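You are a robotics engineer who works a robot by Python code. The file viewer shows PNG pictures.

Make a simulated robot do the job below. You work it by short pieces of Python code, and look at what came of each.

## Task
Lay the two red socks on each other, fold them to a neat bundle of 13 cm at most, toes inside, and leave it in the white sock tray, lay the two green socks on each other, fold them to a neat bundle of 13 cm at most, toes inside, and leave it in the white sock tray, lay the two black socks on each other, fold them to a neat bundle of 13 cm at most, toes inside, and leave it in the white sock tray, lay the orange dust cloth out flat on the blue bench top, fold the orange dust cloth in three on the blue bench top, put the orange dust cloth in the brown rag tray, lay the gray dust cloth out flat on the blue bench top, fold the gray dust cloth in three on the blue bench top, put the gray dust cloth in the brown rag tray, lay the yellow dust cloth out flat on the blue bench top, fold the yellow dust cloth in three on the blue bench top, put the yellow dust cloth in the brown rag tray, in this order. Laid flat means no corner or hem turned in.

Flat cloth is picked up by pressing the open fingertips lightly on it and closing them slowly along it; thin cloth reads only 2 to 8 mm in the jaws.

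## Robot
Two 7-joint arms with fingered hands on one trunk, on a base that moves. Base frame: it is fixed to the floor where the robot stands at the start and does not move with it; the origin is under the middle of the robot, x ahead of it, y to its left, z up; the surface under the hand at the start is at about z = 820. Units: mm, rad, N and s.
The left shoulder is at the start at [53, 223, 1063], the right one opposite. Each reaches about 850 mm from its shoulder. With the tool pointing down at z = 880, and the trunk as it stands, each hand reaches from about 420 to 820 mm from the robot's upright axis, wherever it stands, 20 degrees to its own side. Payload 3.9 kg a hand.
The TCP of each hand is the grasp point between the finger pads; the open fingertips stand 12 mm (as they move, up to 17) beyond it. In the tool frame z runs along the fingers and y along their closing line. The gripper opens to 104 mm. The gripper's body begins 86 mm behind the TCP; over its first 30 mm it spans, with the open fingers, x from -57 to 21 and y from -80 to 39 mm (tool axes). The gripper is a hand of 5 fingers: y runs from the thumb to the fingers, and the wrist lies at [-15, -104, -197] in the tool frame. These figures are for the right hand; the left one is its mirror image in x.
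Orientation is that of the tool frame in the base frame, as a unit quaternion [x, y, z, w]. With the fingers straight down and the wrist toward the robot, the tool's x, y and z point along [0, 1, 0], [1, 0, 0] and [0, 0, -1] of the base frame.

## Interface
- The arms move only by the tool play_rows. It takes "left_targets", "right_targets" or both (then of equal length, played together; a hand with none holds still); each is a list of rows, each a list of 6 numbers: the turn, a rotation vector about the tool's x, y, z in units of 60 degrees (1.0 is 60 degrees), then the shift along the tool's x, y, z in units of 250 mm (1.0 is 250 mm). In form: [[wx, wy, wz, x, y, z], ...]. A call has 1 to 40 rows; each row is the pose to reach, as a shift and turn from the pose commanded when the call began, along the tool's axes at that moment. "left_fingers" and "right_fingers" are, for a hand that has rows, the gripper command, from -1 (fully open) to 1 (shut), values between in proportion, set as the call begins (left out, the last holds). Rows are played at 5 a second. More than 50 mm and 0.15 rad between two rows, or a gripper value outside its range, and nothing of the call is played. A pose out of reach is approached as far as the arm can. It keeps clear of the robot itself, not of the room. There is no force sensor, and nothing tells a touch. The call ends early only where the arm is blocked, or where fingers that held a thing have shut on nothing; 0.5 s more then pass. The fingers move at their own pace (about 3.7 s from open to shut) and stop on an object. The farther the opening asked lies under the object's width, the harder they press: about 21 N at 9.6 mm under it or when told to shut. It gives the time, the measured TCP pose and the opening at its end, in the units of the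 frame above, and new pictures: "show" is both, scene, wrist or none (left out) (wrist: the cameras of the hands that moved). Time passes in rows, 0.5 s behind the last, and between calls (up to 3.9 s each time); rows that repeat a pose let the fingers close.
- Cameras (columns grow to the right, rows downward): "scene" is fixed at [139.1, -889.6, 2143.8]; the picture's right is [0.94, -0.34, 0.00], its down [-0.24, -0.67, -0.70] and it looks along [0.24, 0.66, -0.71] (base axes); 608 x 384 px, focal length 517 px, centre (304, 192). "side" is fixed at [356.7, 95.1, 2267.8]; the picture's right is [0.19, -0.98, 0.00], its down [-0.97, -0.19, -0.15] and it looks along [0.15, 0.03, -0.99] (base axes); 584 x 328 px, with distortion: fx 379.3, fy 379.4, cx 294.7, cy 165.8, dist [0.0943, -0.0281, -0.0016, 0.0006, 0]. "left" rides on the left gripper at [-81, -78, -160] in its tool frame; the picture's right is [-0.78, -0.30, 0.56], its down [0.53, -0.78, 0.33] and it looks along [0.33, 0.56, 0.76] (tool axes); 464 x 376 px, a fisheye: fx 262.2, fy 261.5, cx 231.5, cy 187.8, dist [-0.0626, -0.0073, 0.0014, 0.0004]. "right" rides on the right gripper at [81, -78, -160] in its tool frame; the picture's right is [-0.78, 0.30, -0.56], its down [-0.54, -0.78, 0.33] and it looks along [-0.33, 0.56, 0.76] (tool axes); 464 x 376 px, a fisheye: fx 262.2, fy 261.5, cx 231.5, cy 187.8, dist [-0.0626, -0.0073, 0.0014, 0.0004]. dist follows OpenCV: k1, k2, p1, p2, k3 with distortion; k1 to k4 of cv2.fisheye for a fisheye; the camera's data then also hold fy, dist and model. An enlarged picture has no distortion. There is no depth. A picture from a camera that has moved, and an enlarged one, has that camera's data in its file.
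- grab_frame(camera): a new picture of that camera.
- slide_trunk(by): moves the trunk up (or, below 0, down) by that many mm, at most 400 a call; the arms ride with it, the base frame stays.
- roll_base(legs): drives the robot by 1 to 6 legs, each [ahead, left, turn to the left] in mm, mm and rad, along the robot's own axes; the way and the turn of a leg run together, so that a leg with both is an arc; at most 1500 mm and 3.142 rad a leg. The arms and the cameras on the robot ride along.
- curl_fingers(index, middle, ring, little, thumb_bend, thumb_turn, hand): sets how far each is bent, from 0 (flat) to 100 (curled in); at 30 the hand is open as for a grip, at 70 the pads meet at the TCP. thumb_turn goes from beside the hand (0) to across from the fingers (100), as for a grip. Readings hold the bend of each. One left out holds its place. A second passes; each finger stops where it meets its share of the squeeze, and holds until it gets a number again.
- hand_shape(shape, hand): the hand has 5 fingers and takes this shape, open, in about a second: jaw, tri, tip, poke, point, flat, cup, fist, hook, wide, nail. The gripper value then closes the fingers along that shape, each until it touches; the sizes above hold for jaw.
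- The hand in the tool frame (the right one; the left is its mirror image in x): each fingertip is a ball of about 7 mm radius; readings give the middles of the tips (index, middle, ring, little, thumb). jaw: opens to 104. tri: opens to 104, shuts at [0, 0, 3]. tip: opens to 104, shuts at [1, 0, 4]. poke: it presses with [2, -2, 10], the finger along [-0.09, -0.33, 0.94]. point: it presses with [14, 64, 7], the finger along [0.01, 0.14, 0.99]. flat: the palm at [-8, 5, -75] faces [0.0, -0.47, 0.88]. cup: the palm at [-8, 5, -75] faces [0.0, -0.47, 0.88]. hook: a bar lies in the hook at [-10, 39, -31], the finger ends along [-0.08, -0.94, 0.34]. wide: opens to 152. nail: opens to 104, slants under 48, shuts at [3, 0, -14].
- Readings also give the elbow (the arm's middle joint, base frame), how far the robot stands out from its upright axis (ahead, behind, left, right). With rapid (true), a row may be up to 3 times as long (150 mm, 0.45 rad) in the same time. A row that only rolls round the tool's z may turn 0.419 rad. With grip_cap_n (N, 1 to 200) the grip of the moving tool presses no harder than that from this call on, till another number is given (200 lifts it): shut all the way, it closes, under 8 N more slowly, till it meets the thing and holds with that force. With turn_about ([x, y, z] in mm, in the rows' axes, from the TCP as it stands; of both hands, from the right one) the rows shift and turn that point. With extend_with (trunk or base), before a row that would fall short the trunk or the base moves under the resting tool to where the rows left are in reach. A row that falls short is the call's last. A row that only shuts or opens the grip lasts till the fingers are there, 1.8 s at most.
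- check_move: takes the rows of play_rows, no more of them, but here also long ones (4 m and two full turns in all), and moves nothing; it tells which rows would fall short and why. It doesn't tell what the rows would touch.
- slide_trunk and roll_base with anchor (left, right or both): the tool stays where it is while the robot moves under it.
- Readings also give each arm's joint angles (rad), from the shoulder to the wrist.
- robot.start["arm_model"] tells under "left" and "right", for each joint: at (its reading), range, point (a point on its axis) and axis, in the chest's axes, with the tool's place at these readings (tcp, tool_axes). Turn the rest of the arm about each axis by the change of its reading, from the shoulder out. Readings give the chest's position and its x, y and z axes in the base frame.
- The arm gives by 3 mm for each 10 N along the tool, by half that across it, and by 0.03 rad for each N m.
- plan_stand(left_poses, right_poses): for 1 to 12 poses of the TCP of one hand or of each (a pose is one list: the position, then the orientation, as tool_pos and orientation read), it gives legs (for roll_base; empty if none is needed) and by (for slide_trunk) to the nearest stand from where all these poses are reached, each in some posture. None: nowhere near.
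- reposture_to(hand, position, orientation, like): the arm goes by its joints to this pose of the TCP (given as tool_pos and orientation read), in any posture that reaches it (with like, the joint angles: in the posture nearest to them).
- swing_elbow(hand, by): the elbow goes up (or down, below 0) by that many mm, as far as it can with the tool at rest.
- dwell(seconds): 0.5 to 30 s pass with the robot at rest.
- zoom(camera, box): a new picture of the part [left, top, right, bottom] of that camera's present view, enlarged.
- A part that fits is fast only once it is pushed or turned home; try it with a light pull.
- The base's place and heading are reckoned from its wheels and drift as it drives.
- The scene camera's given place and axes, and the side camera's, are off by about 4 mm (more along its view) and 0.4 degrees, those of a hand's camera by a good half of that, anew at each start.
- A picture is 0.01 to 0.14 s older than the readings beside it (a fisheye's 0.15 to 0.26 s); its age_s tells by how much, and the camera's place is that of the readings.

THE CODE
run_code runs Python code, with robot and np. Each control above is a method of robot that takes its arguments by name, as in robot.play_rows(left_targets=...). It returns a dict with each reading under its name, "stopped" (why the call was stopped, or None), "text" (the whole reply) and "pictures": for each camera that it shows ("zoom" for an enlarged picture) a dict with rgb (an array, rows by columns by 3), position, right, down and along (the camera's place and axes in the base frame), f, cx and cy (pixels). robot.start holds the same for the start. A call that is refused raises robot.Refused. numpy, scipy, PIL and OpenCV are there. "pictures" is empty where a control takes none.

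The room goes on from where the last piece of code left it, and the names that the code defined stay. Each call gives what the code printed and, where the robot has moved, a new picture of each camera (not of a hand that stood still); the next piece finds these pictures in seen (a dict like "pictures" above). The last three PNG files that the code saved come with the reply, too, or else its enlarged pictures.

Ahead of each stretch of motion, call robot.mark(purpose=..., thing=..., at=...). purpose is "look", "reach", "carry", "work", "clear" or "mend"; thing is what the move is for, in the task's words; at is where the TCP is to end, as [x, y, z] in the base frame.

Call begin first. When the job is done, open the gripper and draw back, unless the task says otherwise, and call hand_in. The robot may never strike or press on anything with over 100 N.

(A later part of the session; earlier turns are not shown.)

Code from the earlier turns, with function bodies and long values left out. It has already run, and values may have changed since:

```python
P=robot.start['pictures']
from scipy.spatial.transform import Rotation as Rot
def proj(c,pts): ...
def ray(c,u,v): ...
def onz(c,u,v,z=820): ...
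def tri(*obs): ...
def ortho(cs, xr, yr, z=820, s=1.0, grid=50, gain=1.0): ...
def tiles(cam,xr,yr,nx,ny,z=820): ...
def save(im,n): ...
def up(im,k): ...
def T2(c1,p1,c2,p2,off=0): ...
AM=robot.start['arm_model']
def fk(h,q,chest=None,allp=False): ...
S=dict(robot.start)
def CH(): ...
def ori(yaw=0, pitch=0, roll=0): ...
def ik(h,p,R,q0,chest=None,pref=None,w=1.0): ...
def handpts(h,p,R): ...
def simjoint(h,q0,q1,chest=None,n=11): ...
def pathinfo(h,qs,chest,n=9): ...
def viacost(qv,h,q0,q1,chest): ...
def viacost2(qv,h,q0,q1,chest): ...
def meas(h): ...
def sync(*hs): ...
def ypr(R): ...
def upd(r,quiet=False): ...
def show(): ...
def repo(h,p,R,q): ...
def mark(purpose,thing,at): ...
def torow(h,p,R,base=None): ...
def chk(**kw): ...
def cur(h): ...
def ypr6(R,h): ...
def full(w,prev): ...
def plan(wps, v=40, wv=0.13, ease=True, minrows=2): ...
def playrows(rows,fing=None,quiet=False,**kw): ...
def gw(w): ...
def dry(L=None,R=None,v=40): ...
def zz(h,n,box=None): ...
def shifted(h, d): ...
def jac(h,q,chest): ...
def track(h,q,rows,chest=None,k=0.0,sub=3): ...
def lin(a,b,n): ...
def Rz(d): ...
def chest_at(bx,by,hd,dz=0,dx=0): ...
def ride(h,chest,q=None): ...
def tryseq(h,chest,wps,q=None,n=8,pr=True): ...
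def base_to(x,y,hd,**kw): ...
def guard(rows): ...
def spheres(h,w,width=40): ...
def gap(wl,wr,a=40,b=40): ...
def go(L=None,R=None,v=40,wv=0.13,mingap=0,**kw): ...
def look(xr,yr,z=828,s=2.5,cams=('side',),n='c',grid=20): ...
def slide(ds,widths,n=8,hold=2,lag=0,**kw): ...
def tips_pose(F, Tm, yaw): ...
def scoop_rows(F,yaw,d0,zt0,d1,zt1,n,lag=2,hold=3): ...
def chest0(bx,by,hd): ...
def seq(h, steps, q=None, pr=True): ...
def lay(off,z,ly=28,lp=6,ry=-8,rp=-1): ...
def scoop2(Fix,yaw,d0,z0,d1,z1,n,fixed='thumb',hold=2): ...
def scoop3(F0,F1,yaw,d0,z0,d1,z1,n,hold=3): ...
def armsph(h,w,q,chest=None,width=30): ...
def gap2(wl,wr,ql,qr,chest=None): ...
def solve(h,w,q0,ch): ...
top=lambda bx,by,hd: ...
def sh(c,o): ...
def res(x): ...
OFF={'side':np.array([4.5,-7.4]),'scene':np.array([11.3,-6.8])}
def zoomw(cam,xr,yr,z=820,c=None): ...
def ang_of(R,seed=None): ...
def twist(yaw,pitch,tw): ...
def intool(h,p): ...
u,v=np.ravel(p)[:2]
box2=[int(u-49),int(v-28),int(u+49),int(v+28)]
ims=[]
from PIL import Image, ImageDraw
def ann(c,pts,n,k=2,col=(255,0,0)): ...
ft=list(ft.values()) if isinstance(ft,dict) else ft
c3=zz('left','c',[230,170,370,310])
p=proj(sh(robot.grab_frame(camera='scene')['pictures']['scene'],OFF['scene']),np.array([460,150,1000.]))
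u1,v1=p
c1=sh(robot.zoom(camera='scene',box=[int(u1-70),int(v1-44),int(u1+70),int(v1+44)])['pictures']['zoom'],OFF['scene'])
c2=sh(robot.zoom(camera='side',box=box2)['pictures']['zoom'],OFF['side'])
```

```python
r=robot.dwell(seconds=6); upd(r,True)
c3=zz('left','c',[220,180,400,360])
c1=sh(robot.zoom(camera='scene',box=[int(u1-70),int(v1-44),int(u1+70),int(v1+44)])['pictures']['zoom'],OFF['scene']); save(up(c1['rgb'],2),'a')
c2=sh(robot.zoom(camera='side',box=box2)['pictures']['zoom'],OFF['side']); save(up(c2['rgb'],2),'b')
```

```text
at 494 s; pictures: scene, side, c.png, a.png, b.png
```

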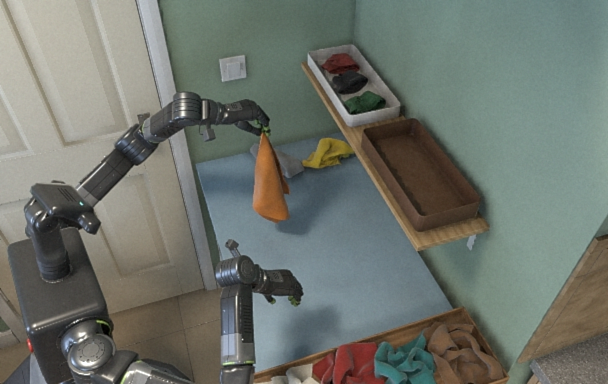

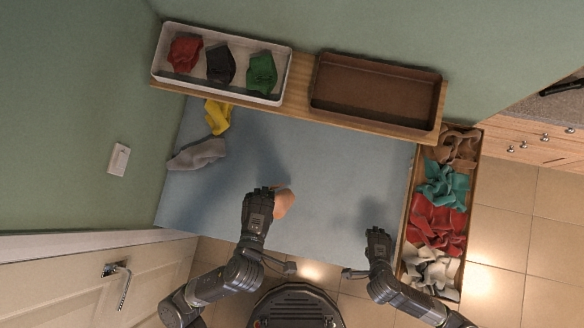

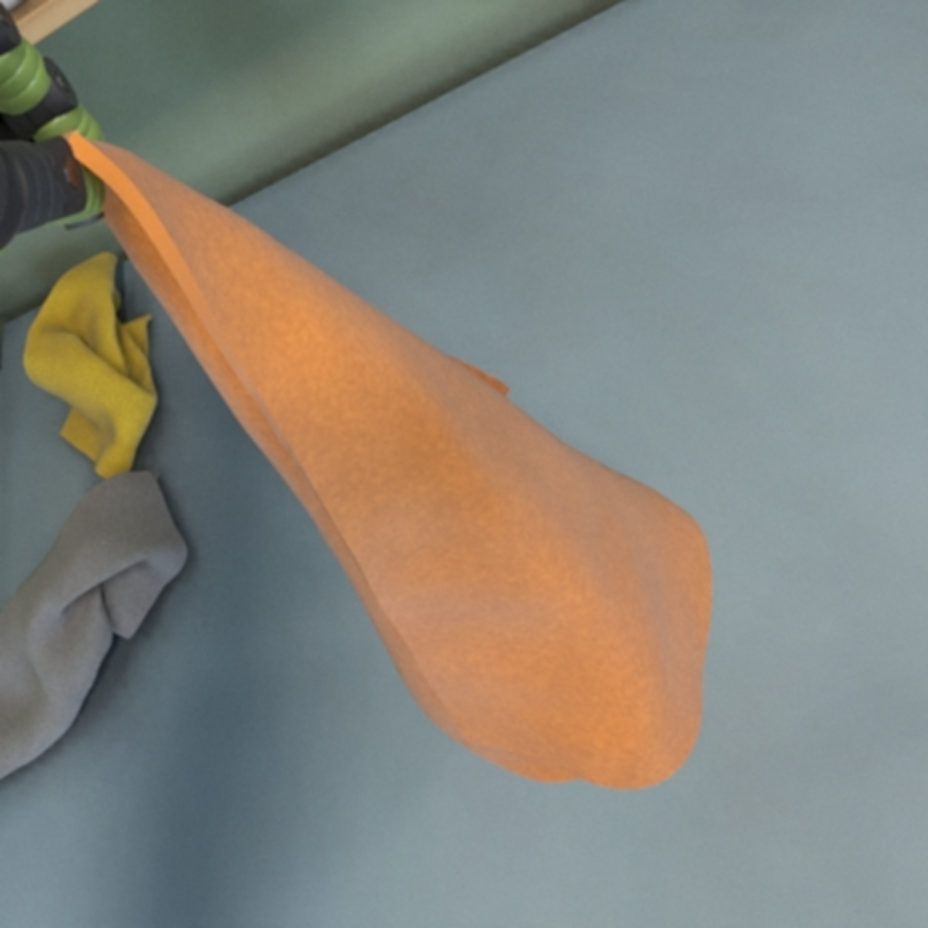

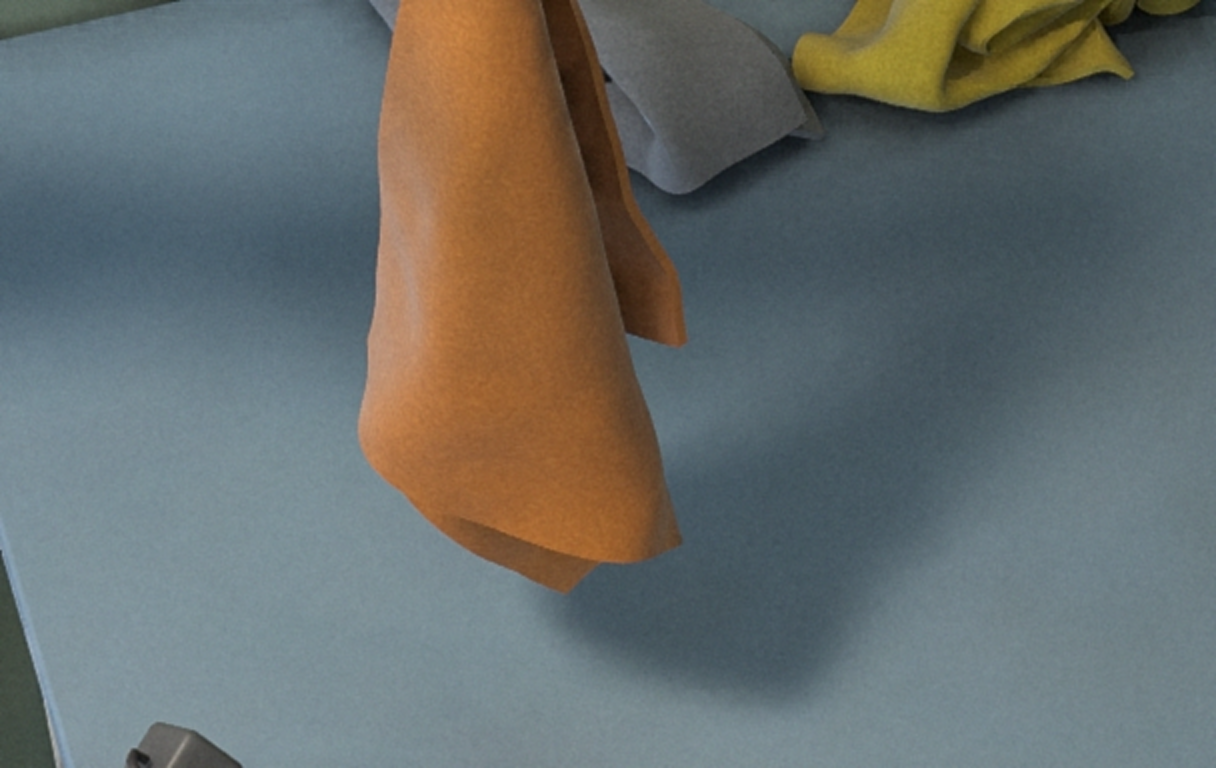

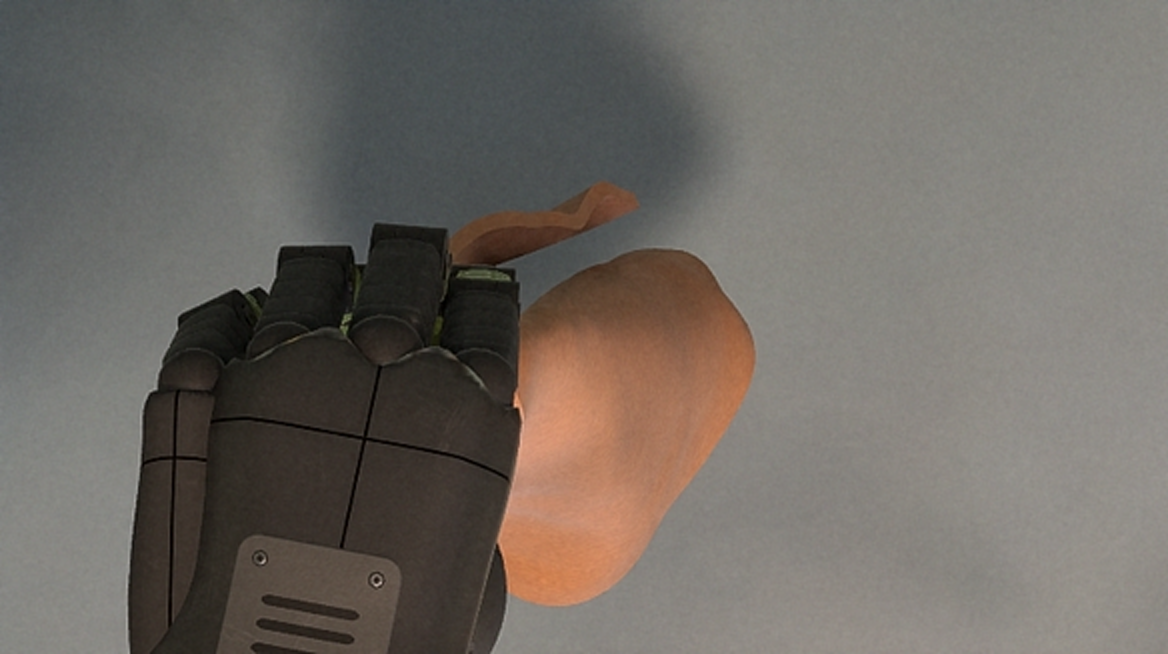

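```python
print(T2(c1,(686,344),c2,(637,203)))
print(T2(c1,(686,344),c3,(509,388)))
print(T2(c2,(637,203),c3,(509,388)))
print('bump',T2(c1,(678,272),c2,(603,183)))
print('body lowright',T2(c1,(682,543),c2,(690,255)))
for z in (1000,950): print(z,[onz(c2,a/2,b/2,z).round() for a,b in [(637,203),(603,183),(520,240),(455,250),(660,249),(755,360),(560,605),(520,318)]])
```

```text
(array([ 483.9,  145.3, 1016.6]), [0.7, 0.7])
(array([ 477.2,  133.4, 1025.1]), [5.1, 5.1])
(array([485.8, 140.6, 999.8]), [5.7, 5.7])
bump (array([ 484.8,  154.4, 1043.4]), [0.5, 0.5])
body lowright (array([477.9, 131. , 929.9]), [1.4, 1.4])
1000 [array([ 485.,  146., 1000.]), array([ 489.,  157., 1000.]), array([ 468.,  177., 1000.]), array([ 462.,  195., 1000.]), array([ 473.,  137., 1000.]), array([ 447.,  104., 1000.]), array([ 369.,  145., 1000.]), array([ 446.,  173., 1000.])]
950 [array([490., 149., 950.]), array([494., 160., 950.]), array([472., 181., 950.]), array([466., 199., 950.]), array([478., 139., 950.]), array([451., 105., 950.]), array([369., 148., 950.]), array([449., 176., 950.])]
at 494 s; pictures: none, as the robot has not moved
```

```python
ch=chest0(-30,30,0)
ql=track('left',S['left_joint angles'],[cur('left')]*2,ch)[-1][0] if False else None
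```

```text
at 494 s; pictures: none, as the robot has not moved
```

```python
print(np.array(AM['left']['range']).T.round(2), np.array(AM['right']['range']).T.round(2))
ch=chest0(-30,30,0)
# anchored base move for left
ql=S['left_joint angles']
for s in np.linspace(0,1,8)[1:]:
    c=chest0(-199+169*s,-20+50*s,10.5*(1-s)); ql=solve('left',cur('left'),ql,c)
print(np.round(ql,2))
ql1=tryseq('left',ch,[[420,170,1250,-60,20,0]],ql)
ql2=tryseq('left',ch,[[400,180,1120,-70,15,0],[380,180,1090,-70,15,0],[500,180,930,-75,15,0],[640,180,840,-80,15,0]],ql1)
print('right ride',ride('right',ch).round())
qr1=tryseq('right',ch,[[380,30,1020,-35,0,65],[440,118,1024,-35,0,65]])
qr2=tryseq('right',ch,[[400,-50,1120,0,0,0],[380,-50,1090,0,0,0],[500,-50,930,0,-10,0],[640,-50,840,0,-20,0]],qr1)
print(gap2([420,170,1250,-60,20,0],[440,118,1024,-35,0,65],ql1,qr1,ch))
print(gap2([640,180,840,-80,15,0],[640,-50,840,0,-20,0],ql2,qr2,ch))
```

```text
[[-1.15 -0.4  -2.57  0.03 -2.86 -2.01 -3.  ]
 [ 2.97  2.57  2.57  2.51  2.86  2.01  3.  ]] [[-1.15 -0.4  -2.57  0.03 -2.86 -2.01 -3.  ]
 [ 2.97  2.57  2.57  2.51  2.86  2.01  3.  ]]
[ 2.15  0.6  -0.87  1.97  1.11 -1.99  1.07]
  left [ 420.  170. 1250.  -60.   20.    0.] q [ 1.89  0.63 -0.54  1.58  1.74 -1.69  0.08] elb [ 290.  436. 1126.] ymax 452.0 zmin 1126.0 wr [ 350.  321. 1400.] err 0
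  left [ 400.  180. 1120.  -70.   15.    0.] q [ 1.53  0.77 -0.48  1.86  1.84 -1.62 -0.07] elb [ 267.  472. 1035.] ymax 472.0 zmin 1035.0 wr [ 362.  328. 1284.] err 0
  left [ 380.  180. 1090.  -70.   15.    0.] q [ 1.42  0.83 -0.44  1.99  1.85 -1.57 -0.05] elb [ 249.  488. 1014.] ymax 488.0 zmin 1014.0 wr [ 342.  328. 1254.] err 0
  left [500. 180. 930. -75.  15.   0.] q [ 1.14  0.71 -0.56  1.65  1.67 -1.41 -0.6 ] elb [249. 457. 936.] ymax 487.0 zmin 936.0 wr [ 475.  331. 1094.] err 0
  left [640. 180. 840. -80.  15.   0.] q [ 1.38  0.33 -0.67  0.64  1.62 -1.46 -1.29] elb [327. 347. 973.] ymax 447.0 zmin 934.0 wr [ 628.  332. 1004.] err 0
right ride [ 487. -206.  975.   -7.    2.    0.]
  right [ 380.   30. 1020.  -35.    0.   65.] q [ 1.4   0.37 -1.16  2.51 -2.86  1.93 -0.6 ] elb [ 324. -297.  970.] ymax -297.0 zmin 966.0 wr [ 206.  -47. 1093.] err 23
  right [ 440.  118. 1024.  -35.    0.   65.] q [ 1.53  0.22 -1.29  2.23 -2.86  1.8  -0.52] elb [ 345. -246. 1004.] ymax -246.0 zmin 972.0 wr [ 248.   26. 1094.] err 11
  right [ 400.  -50. 1120.    0.    0.    0.] q [ 2.06  0.48 -1.07  1.93 -1.72  2.   -1.79] elb [ 305. -330. 1171.] ymax -269.0 zmin 1025.0 wr [ 296.  -65. 1317.] err 0
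  right [ 380.  -50. 1090.    0.    0.    0.] q [ 2.02  0.5  -1.07  2.06 -1.71  2.   -1.69] elb [ 306. -337. 1158.] ymax -331.0 zmin 1158.0 wr [ 276.  -65. 1287.] err 0
  right [500. -50. 930.   0. -10.   0.] q [ 1.71  0.5  -1.29  1.76 -1.99  1.67 -1.97] elb [ 323. -336. 1062.] ymax -336.0 zmin 1062.0 wr [ 431.  -65. 1142.] err 0
  right [640. -50. 840.   0. -20.   0.] q [ 1.64  0.15 -1.35  0.79 -1.95  1.42 -2.52] elb [ 352. -224. 1038.] ymax -224.0 zmin 1038.0 wr [ 609.  -65. 1061.] err 0
(129, (0, 19))
(117, (10, 19))
at 494 s; pictures: none, as the robot has not moved
```

```python
lo,hi=np.array(AM['right']['range']).T
for P_ in ([440,118,1024],[480,100,1024],[480,60,1024]):
  for yaw in (-50,-35,-20,0):
    for roll in (45,65):
        q=tryseq('right',ch,[[P_[0]-50,P_[1]-70,P_[2]+20,yaw,0,roll],P_+[yaw,0,roll]],pr=False)
        p,R=fk('right',q,ch); m=np.minimum(q-lo,hi-q)
        print(P_,yaw,roll,q.round(2),'margin',m.min().round(2),'err',np.linalg.norm(p-P_).round())
```

```text
[440, 118, 1024] -50 45 [ 2.07  0.05 -1.55  1.95 -2.14  1.88 -0.21] margin 0.13 err 0.0
[440, 118, 1024] -50 65 [ 2.08  0.06 -1.72  2.12 -2.43  1.85  0.15] margin 0.15 err 0.0
[440, 118, 1024] -35 45 [ 1.78  0.16 -1.31  2.06 -2.39  1.86 -0.6 ] margin 0.14 err 0.0
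[440, 118, 1024] -35 65 [ 1.53  0.22 -1.29  2.23 -2.86  1.8  -0.52] margin 0.0 err 0.0
[440, 118, 1024] -20 45 [ 1.61  0.25 -1.14  2.1  -2.43  1.69 -0.95] margin 0.31 err 0.0
[440, 118, 1024] -20 65 [ 1.36  0.34 -1.11  2.25 -2.78  1.49 -0.81] margin 0.08 err 0.0
[440, 118, 1024] 0 45 [ 1.51  0.37 -1.03  2.05 -2.24  1.38 -1.35] margin 0.46 err 0.0
[440, 118, 1024] 0 65 [ 1.27  0.46 -0.95  2.15 -2.42  1.08 -1.23] margin 0.37 err 0.0
[480, 100, 1024] -50 45 [ 1.95  0.12 -1.48  1.9  -2.28  1.87 -0.38] margin 0.13 err 0.0
[480, 100, 1024] -50 65 [ 1.85  0.17 -1.57  2.07 -2.65  1.86 -0.13] margin 0.14 err 0.0
[480, 100, 1024] -35 45 [ 1.64  0.2  -1.19  1.99 -2.52  1.84 -0.81] margin 0.17 err 0.0
[480, 100, 1024] -35 65 [ 1.48  0.3  -1.24  2.16 -2.86  1.66 -0.61] margin 0.0 err 0.0
[480, 100, 1024] -20 45 [ 1.57  0.31 -1.1   2.02 -2.43  1.6  -1.07] margin 0.41 err 0.0
[480, 100, 1024] -20 65 [ 1.33  0.4  -1.05  2.16 -2.73  1.36 -0.91] margin 0.13 err 0.0
[480, 100, 1024] 0 45 [ 1.5   0.41 -1.    1.94 -2.2   1.31 -1.48] margin 0.57 err 0.0
[480, 100, 1024] 0 65 [ 1.27  0.49 -0.92  2.03 -2.31  0.99 -1.37] margin 0.49 err 0.0
[480, 60, 1024] -50 45 [ 1.9   0.24 -1.44  2.01 -2.3   1.89 -0.42] margin 0.11 err 0.0
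[480, 60, 1024] -50 65 [ 1.79  0.3  -1.52  2.18 -2.69  1.87 -0.19] margin 0.14 err 0.0
[480, 60, 1024] -35 45 [ 1.62  0.32 -1.15  2.08 -2.49  1.83 -0.84] margin 0.18 err 0.0
[480, 60, 1024] -35 65 [ 1.4   0.4  -1.14  2.24 -2.85  1.64 -0.69] margin 0.01 err 0.0
[480, 60, 1024] -20 45 [ 1.54  0.43 -1.06  2.09 -2.39  1.57 -1.11] margin 0.42 err 0.0
[480, 60, 1024] -20 65 [ 1.29  0.52 -0.99  2.22 -2.67  1.31 -0.95] margin 0.2 err 0.0
[480, 60, 1024] 0 45 [ 1.48  0.53 -0.96  2.   -2.13  1.28 -1.53] margin 0.52 err 0.0
[480, 60, 1024] 0 65 [ 1.25  0.62 -0.88  2.07 -2.21  0.94 -1.42] margin 0.45 err 0.0
at 494 s; pictures: none, as the robot has not moved
```

```python
ch=CH()
ql1=tryseq('left',ch,[[380,150,1250,-40,20,0]])
B=np.array([380,150,0])+Rz(-40)@[63,-27,1015]; print(B)
qr1=tryseq('right',ch,[[395,30,1035,-15,0,60],[418,110,1024,-15,0,60]])
print(gap2([380,150,1250,-40,20,0],[418,110,1024,-15,0,60],ql1,qr1,ch))
ql2=tryseq('left',ch,[[300,130,1130,-60,15,0]],ql1); qr2=tryseq('right',ch,[[340,-90,1130,10,0,0]],qr1)
print(gap2([300,130,1130,-60,15,0],[340,-90,1130,10,0,0],ql2,qr2,ch))
```

```text
left [ 380.  150. 1250.  -40.   20.    0.] q [ 2.    0.33 -0.76  1.05  1.46 -1.49 -0.09] elb [  90.  350. 1164.] ymax 361.0 zmin 1160.0 wr [ 263.  268. 1400.] err 0
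[ 410.90553445   88.82118063 1015.        ]
  right [ 395.   30. 1035.  -15.    0.   60.] q [ 1.34  0.64 -0.88  1.98 -2.46  1.2  -1.2 ] elb [ 177. -369.  971.] ymax -369.0 zmin 971.0 wr [ 248. -115. 1121.] err 0
  right [ 418.  110. 1024.  -15.    0.   60.] q [ 1.38  0.41 -0.97  1.77 -2.6   1.18 -1.17] elb [ 201. -294.  969.] ymax -294.0 zmin 969.0 wr [ 271.  -35. 1110.] err 0
(112, (0, 19))
  left [ 300.  130. 1130.  -60.   15.    0.] q [ 1.69  0.48 -0.69  1.51  1.66 -1.54 -0.17] elb [  81.  396. 1067.] ymax 396.0 zmin 1067.0 wr [ 237.  269. 1294.] err 0
  right [ 340.  -90. 1130.   10.    0.    0.] q [ 1.98  0.61 -1.03  1.68 -1.88  1.9  -2.21] elb [ 186. -355. 1141.] ymax -311.0 zmin 997.0 wr [ 240. -123. 1327.] err 0
(119, (10, 19))
at 494 s; pictures: none, as the robot has not moved
```

```python
mark('reach','orange dust cloth',[418,110,1064])
go(L=[[400,160,1272,-20,24,0],[380,150,1290,-40,20,0]],R=[[365,-100,1030,-5,1,28],[385,-10,1078,-15,0,55]],v=14,wv=0.06,wr=34,hold=3,mingap=40)
def views(ctr,hw=70,h='right',box=None):
    global c1,c2,c3
    u1,v1=proj(sh(P['scene'],OFF['scene']),np.array(ctr,float))
    c1=sh(robot.zoom(camera='scene',box=[int(u1-hw),int(v1-hw*.63),int(u1+hw),int(v1+hw*.63)])['pictures']['zoom'],OFF['scene']); save(up(c1['rgb'],2),'a')
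    u,v=proj(sh(P['side'],OFF['side']),np.array(ctr,float)); k=hw*.7
    c2=sh(robot.zoom(camera='side',box=[int(u-k),int(v-k*.56),int(u+k),int(v+k*.56)])['pictures']['zoom'],OFF['side']); save(up(c2['rgb'],2),'b')
    if h: c3=zz(h,'c',box)
r=robot.dwell(seconds=3); upd(r,True)
views([405,100,1060],box=[60,40,360,340])
```

```text
left [ 378.2  149.1 1291.3] ypr [-39.9  20.1   0. ] w 0.0 q [ 2.12  0.25 -0.72  0.86  1.43 -1.54 -0.15] elb [85.0, 326.0, 1200.0] ('err', array([-1.8, -0.9,  1.3]))
right [ 382.6  -10.5 1078.9] ypr [-14.4   0.5  55. ] w 34.6 q [ 1.48  0.74 -0.84  2.   -2.25  1.31 -1.28] elb [171.0, -393.0, 1014.0] ('err', array([-2.4, -0.5,  0.9]))
t 498.6 base [-199.1, -20.4, 0.184] chest [-185.9, -18.2, 1067.8] 8.9 [-185.0, 207.0]
at 502 s; pictures: scene, right, left, side, a.png, b.png, c.png
```

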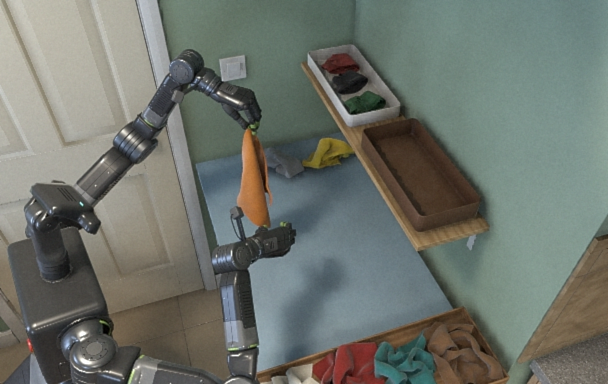

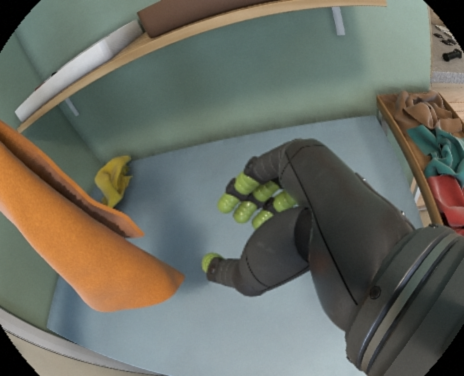

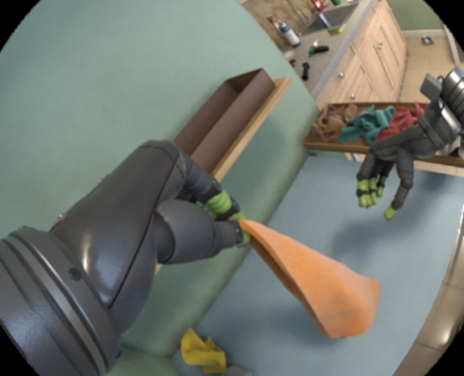

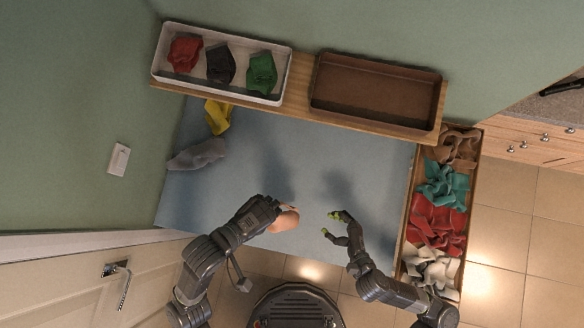

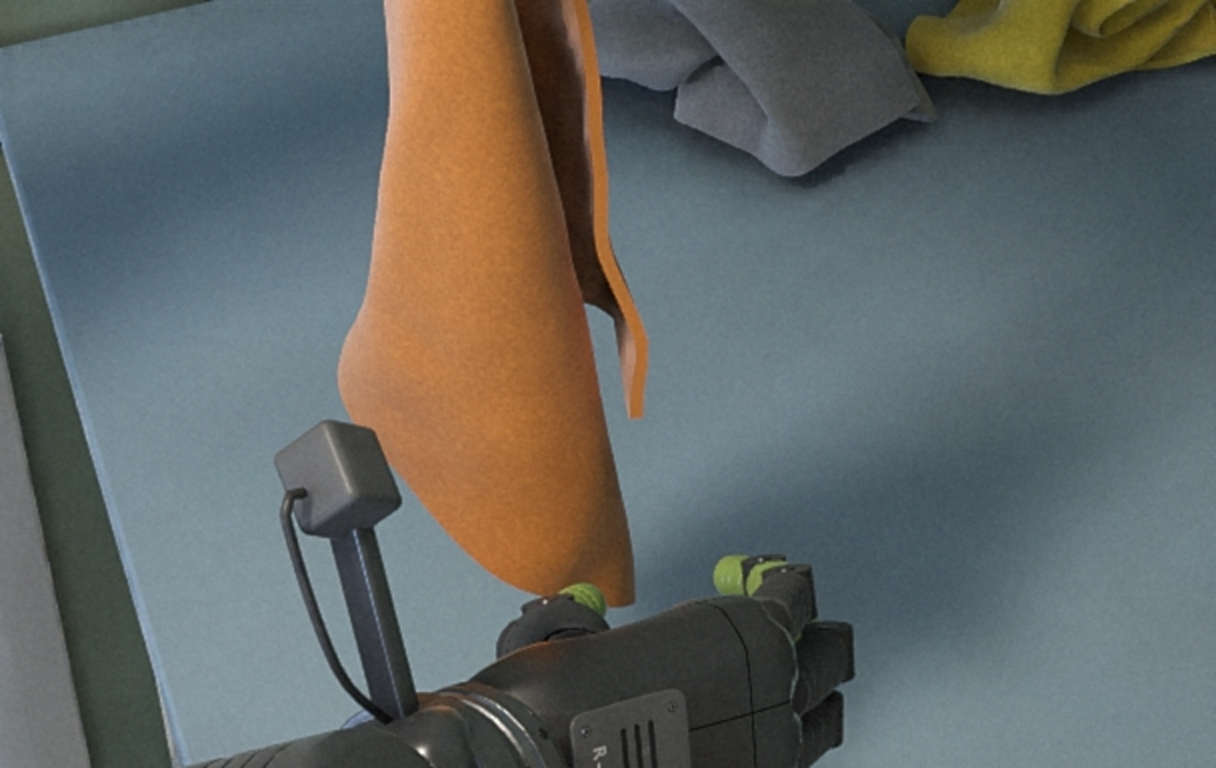

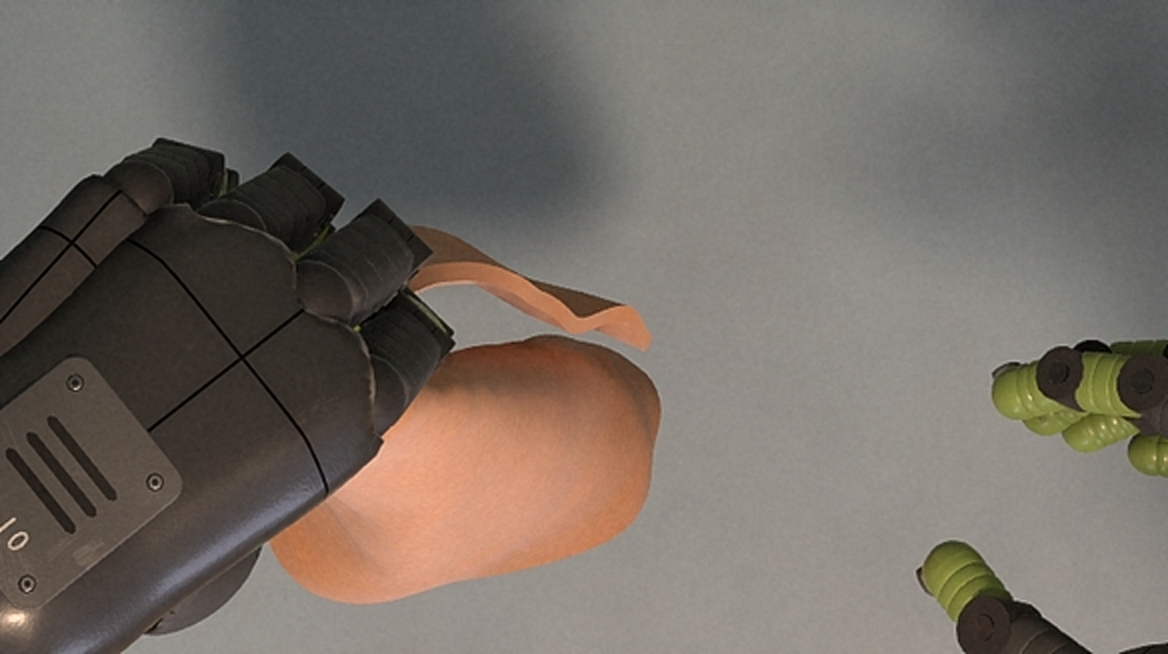

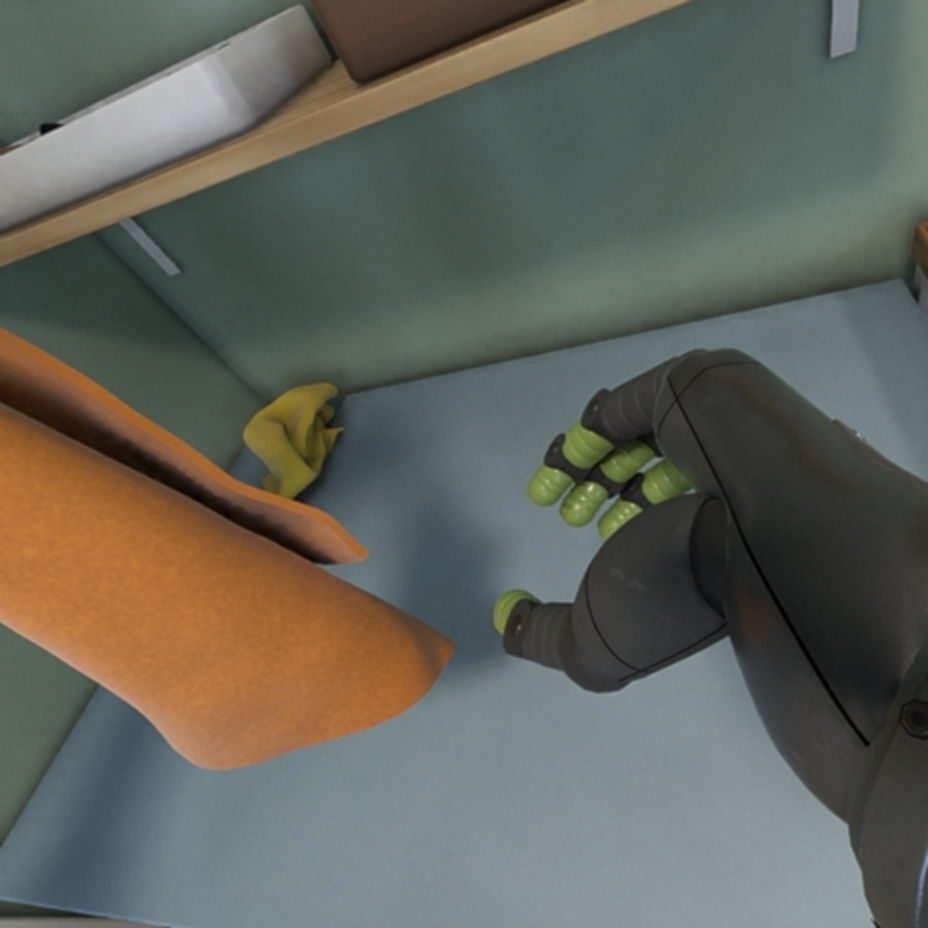

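```python
print(T2(c1,(637,417),c2,(648,349)))
print(T2(c1,(637,417),c3,(366,557)))
print(T2(c2,(648,349),c3,(366,557)))
print('bump',T2(c1,(643,345),c2,(628,308)),T2(c1,(643,345),c3,(322,515)))
print('dip',T2(c1,(602,240),c2,(578,326)))
print('lower edge',T2(c1,(612,312),c2,(530,281)))
print('body',T2(c1,(634,603),c3,(455,647)))
for z in (1060,): print(z,[onz(c2,a/2,b/2,z).round() for a,b in [(648,349),(628,308),(578,326),(530,290),(470,262),(550,337),(600,350),(660,410),(630,520)]])
print('tips',onz(c2,1012/2,392/2,1078).round(),onz(c2,950/2,567/2,1078).round())
Rr=Rot.from_quat(S['right_orientation']).as_matrix(); print((np.array(S['right_tool_pos'])+np.array(S['right_fingertips'])@Rr.T).round())
```

```text
(array([ 405.7,   83.5, 1061.1]), [2.1, 2.1])
(array([ 411.5,   97.7, 1046. ]), [0.7, 0.7])
(array([ 402.7,   84.6, 1061. ]), [1.1, 1.1])
bump (array([ 412.8,   91.1, 1085.7]), [0.7, 0.7]) (array([ 415. ,   99. , 1079.3]), [1.6, 1.6])
dip (array([ 404.4,  102.4, 1126.3]), [0.8, 0.8])
lower edge (array([ 412.8,  118.2, 1075.4]), [1.9, 1.9])
body (array([405.3,  98.7, 948. ]), [2.2, 2.2])
1060 [array([ 404.,   84., 1060.]), array([ 413.,   91., 1060.]), array([ 406.,  103., 1060.]), array([ 413.,  118., 1060.]), array([ 417.,  135., 1060.]), array([ 402.,  110., 1060.]), array([ 401.,   96., 1060.]), array([ 389.,   78., 1060.]), array([ 359.,   80., 1060.])]
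tips [ 410.  -11. 1078.] [ 363.   -3. 1078.]
[[ 4.080e+02 -1.000e+01  1.081e+03]
 [ 4.050e+02 -2.000e+01  1.068e+03]
 [ 4.030e+02 -3.200e+01  1.056e+03]
 [ 3.990e+02 -5.100e+01  1.051e+03]
 [ 3.590e+02 -1.000e+00  1.077e+03]]
at 502 s; pictures: none, as the robot has not moved
```

```python
go(R=[[404,45,1100,-15,0,58],[420,101,1073,-15,0,60]],v=[22,10],wr=26,hold=2,mingap=40)
views([405,100,1070],hw=45,box=[130,110,310,290])
```

```text
left [ 378.1  149.9 1291.2] ypr [-39.9  20.1   0. ] w 0.0 q [ 2.12  0.25 -0.72  0.87  1.43 -1.54 -0.15] elb [85.0, 326.0, 1200.0] ('err', array([-1.9, -0.1,  1.2]))
right [ 417.8  100.4 1074.1] ypr [-14.4   0.7  59.9] w 26.4 q [ 1.51  0.44 -0.96  1.76 -2.48  1.23 -1.18] elb [206.0, -299.0, 1008.0] ('err', array([-2.2, -0.6,  1.1]))
t 504.8 base [-199.1, -20.4, 0.184] chest [-185.7, -17.6, 1067.8] 8.9 [-185.0, 207.0]
at 506 s; pictures: scene, right, side, a.png, b.png, c.png
```

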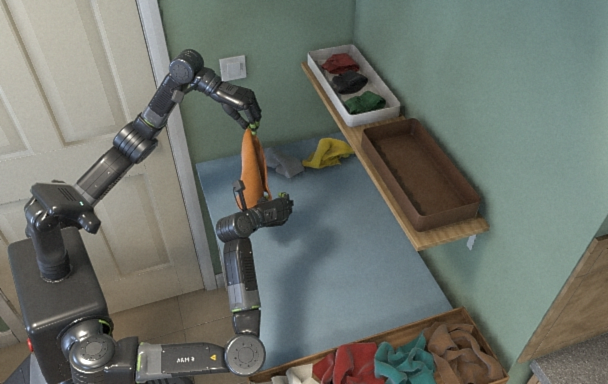

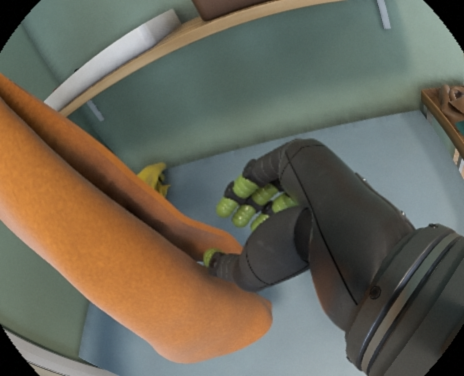

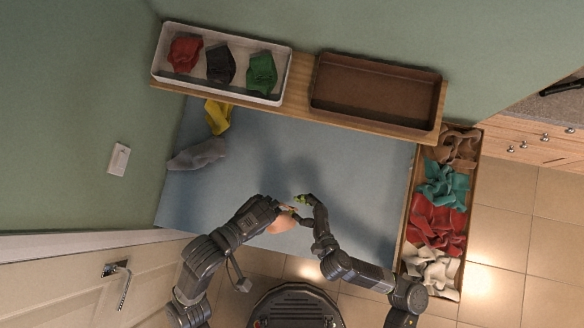

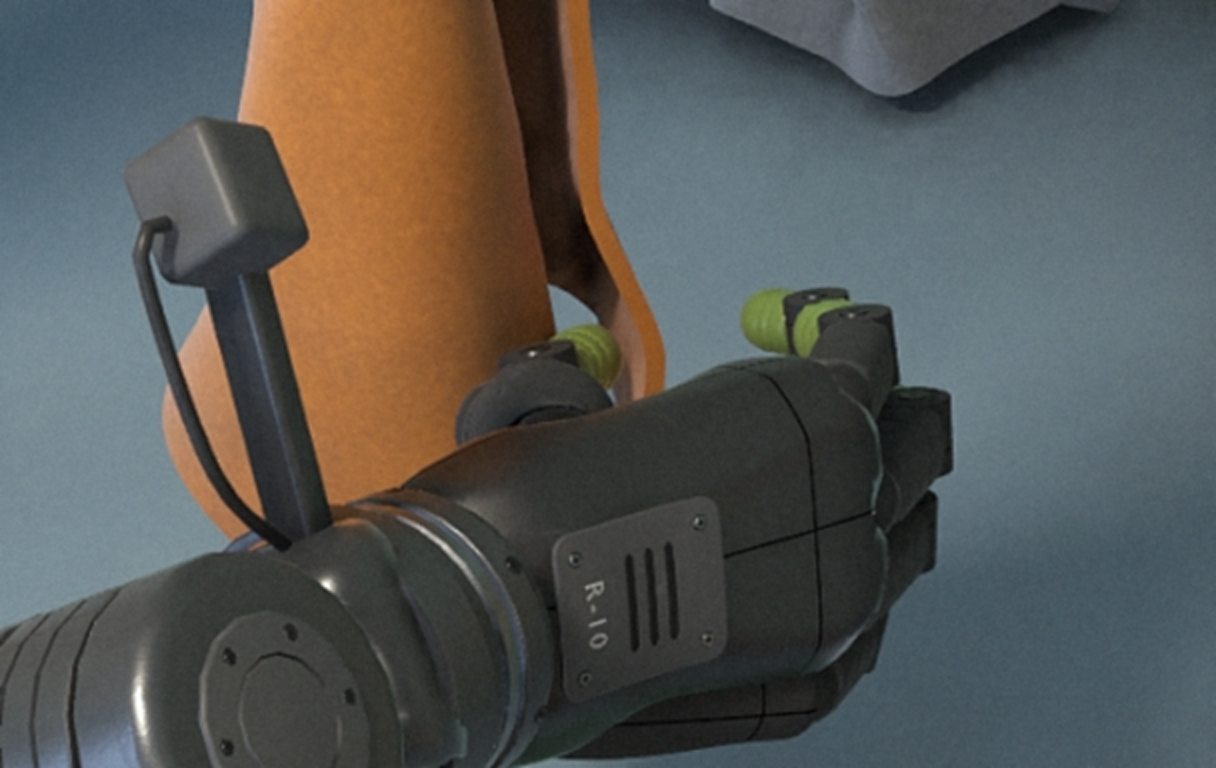

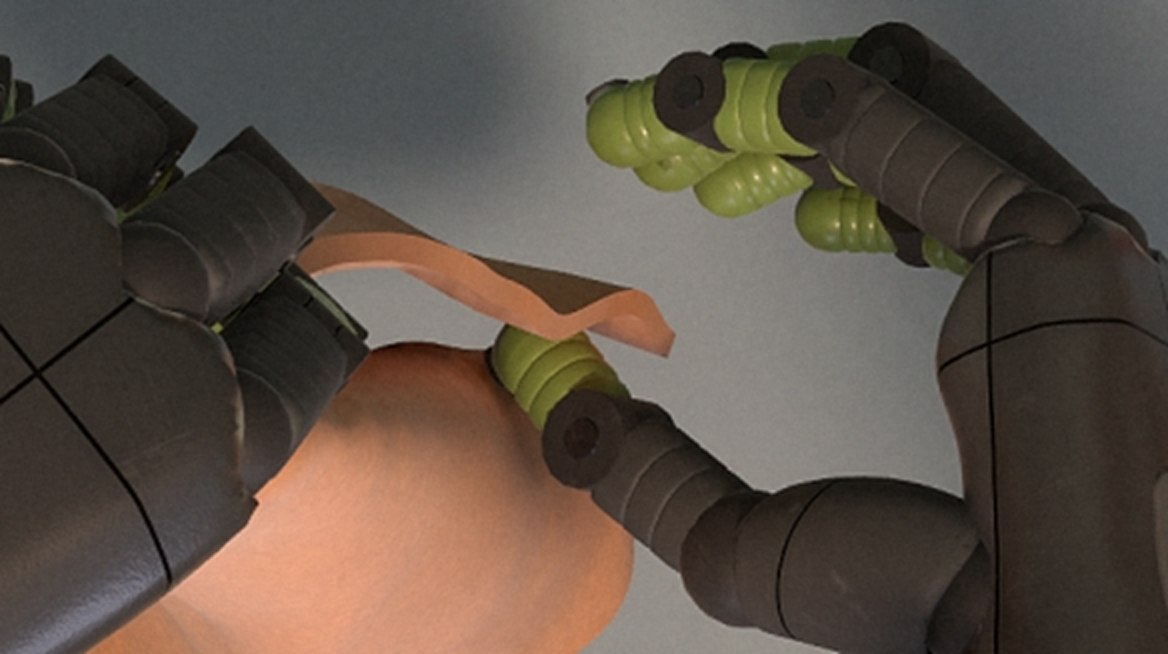

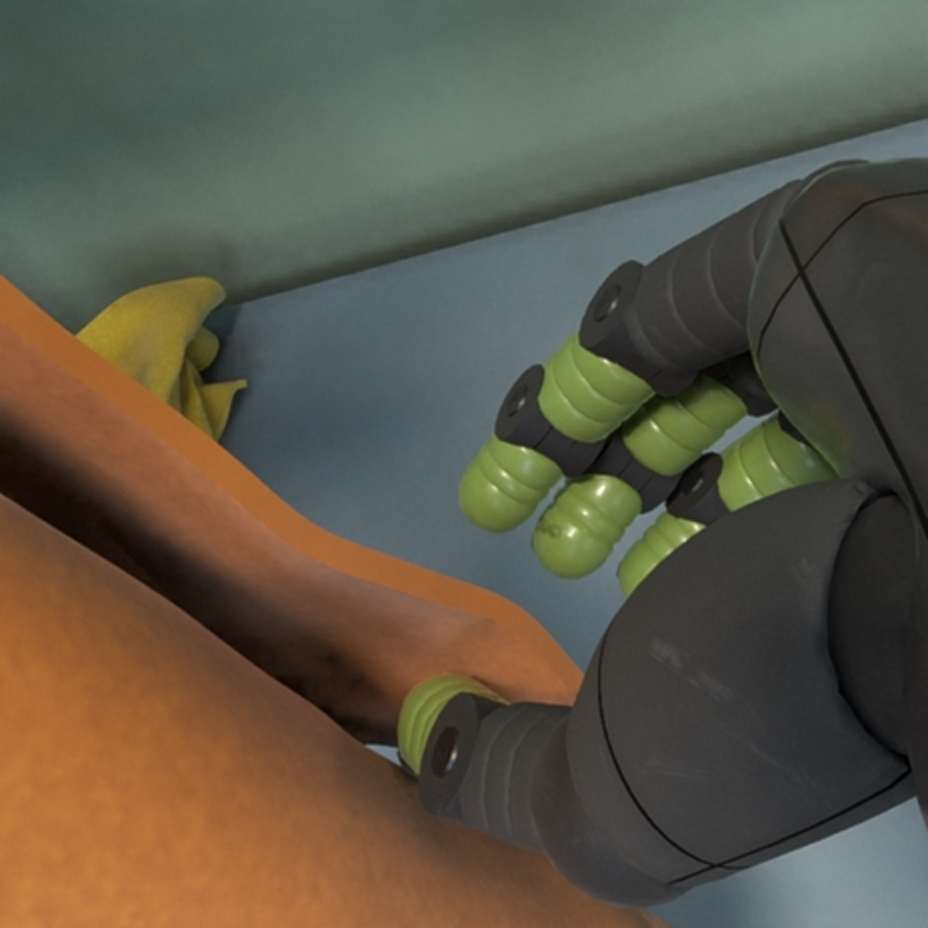

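```python
a=cur('right'); b=np.array(shifted('right',[2,-7,-1]))
rows=np.array([a+(b-a)*i/6 for i in range(1,7)]+[b]*3)
playrows({'right':rows},{'right':1.0})
print(S['right_fingertips'],S['right_bend'])
views([405,100,1070],hw=45,box=[130,110,310,290])
```

```text
left [ 378.2  150.  1291.1] ypr [-39.9  20.1   0. ] w 0.0 q [ 2.12  0.25 -0.72  0.87  1.43 -1.54 -0.15] elb [85.0, 326.0, 1200.0] ('err', array([-1.8,  0. ,  1.1]))
right [ 410.8  102.2 1075.7] ypr [-14.4   0.7  59.9] w 0.0 q [ 1.51  0.44 -0.96  1.78 -2.48  1.25 -1.17] elb [206.0, -299.0, 1009.0] ('err', array([-2.5, -0.7,  0.5]))
t 508.0 base [-199.1, -20.4, 0.184] chest [-185.7, -17.5, 1067.8] 8.9 [-185.0, 207.0]
[[6.5, 5.5, 3.3], [-12.9, 4.0, 4.8], [-28.1, 0.0, 1.1], [-43.2, 1.0, -12.4], [-0.2, -10.0, 4.4]] [70.0, 70.0, 72.0, 72.0, 70.0, 100.0]
at 510 s; pictures: scene, right, side, a.png, b.png, c.png
```

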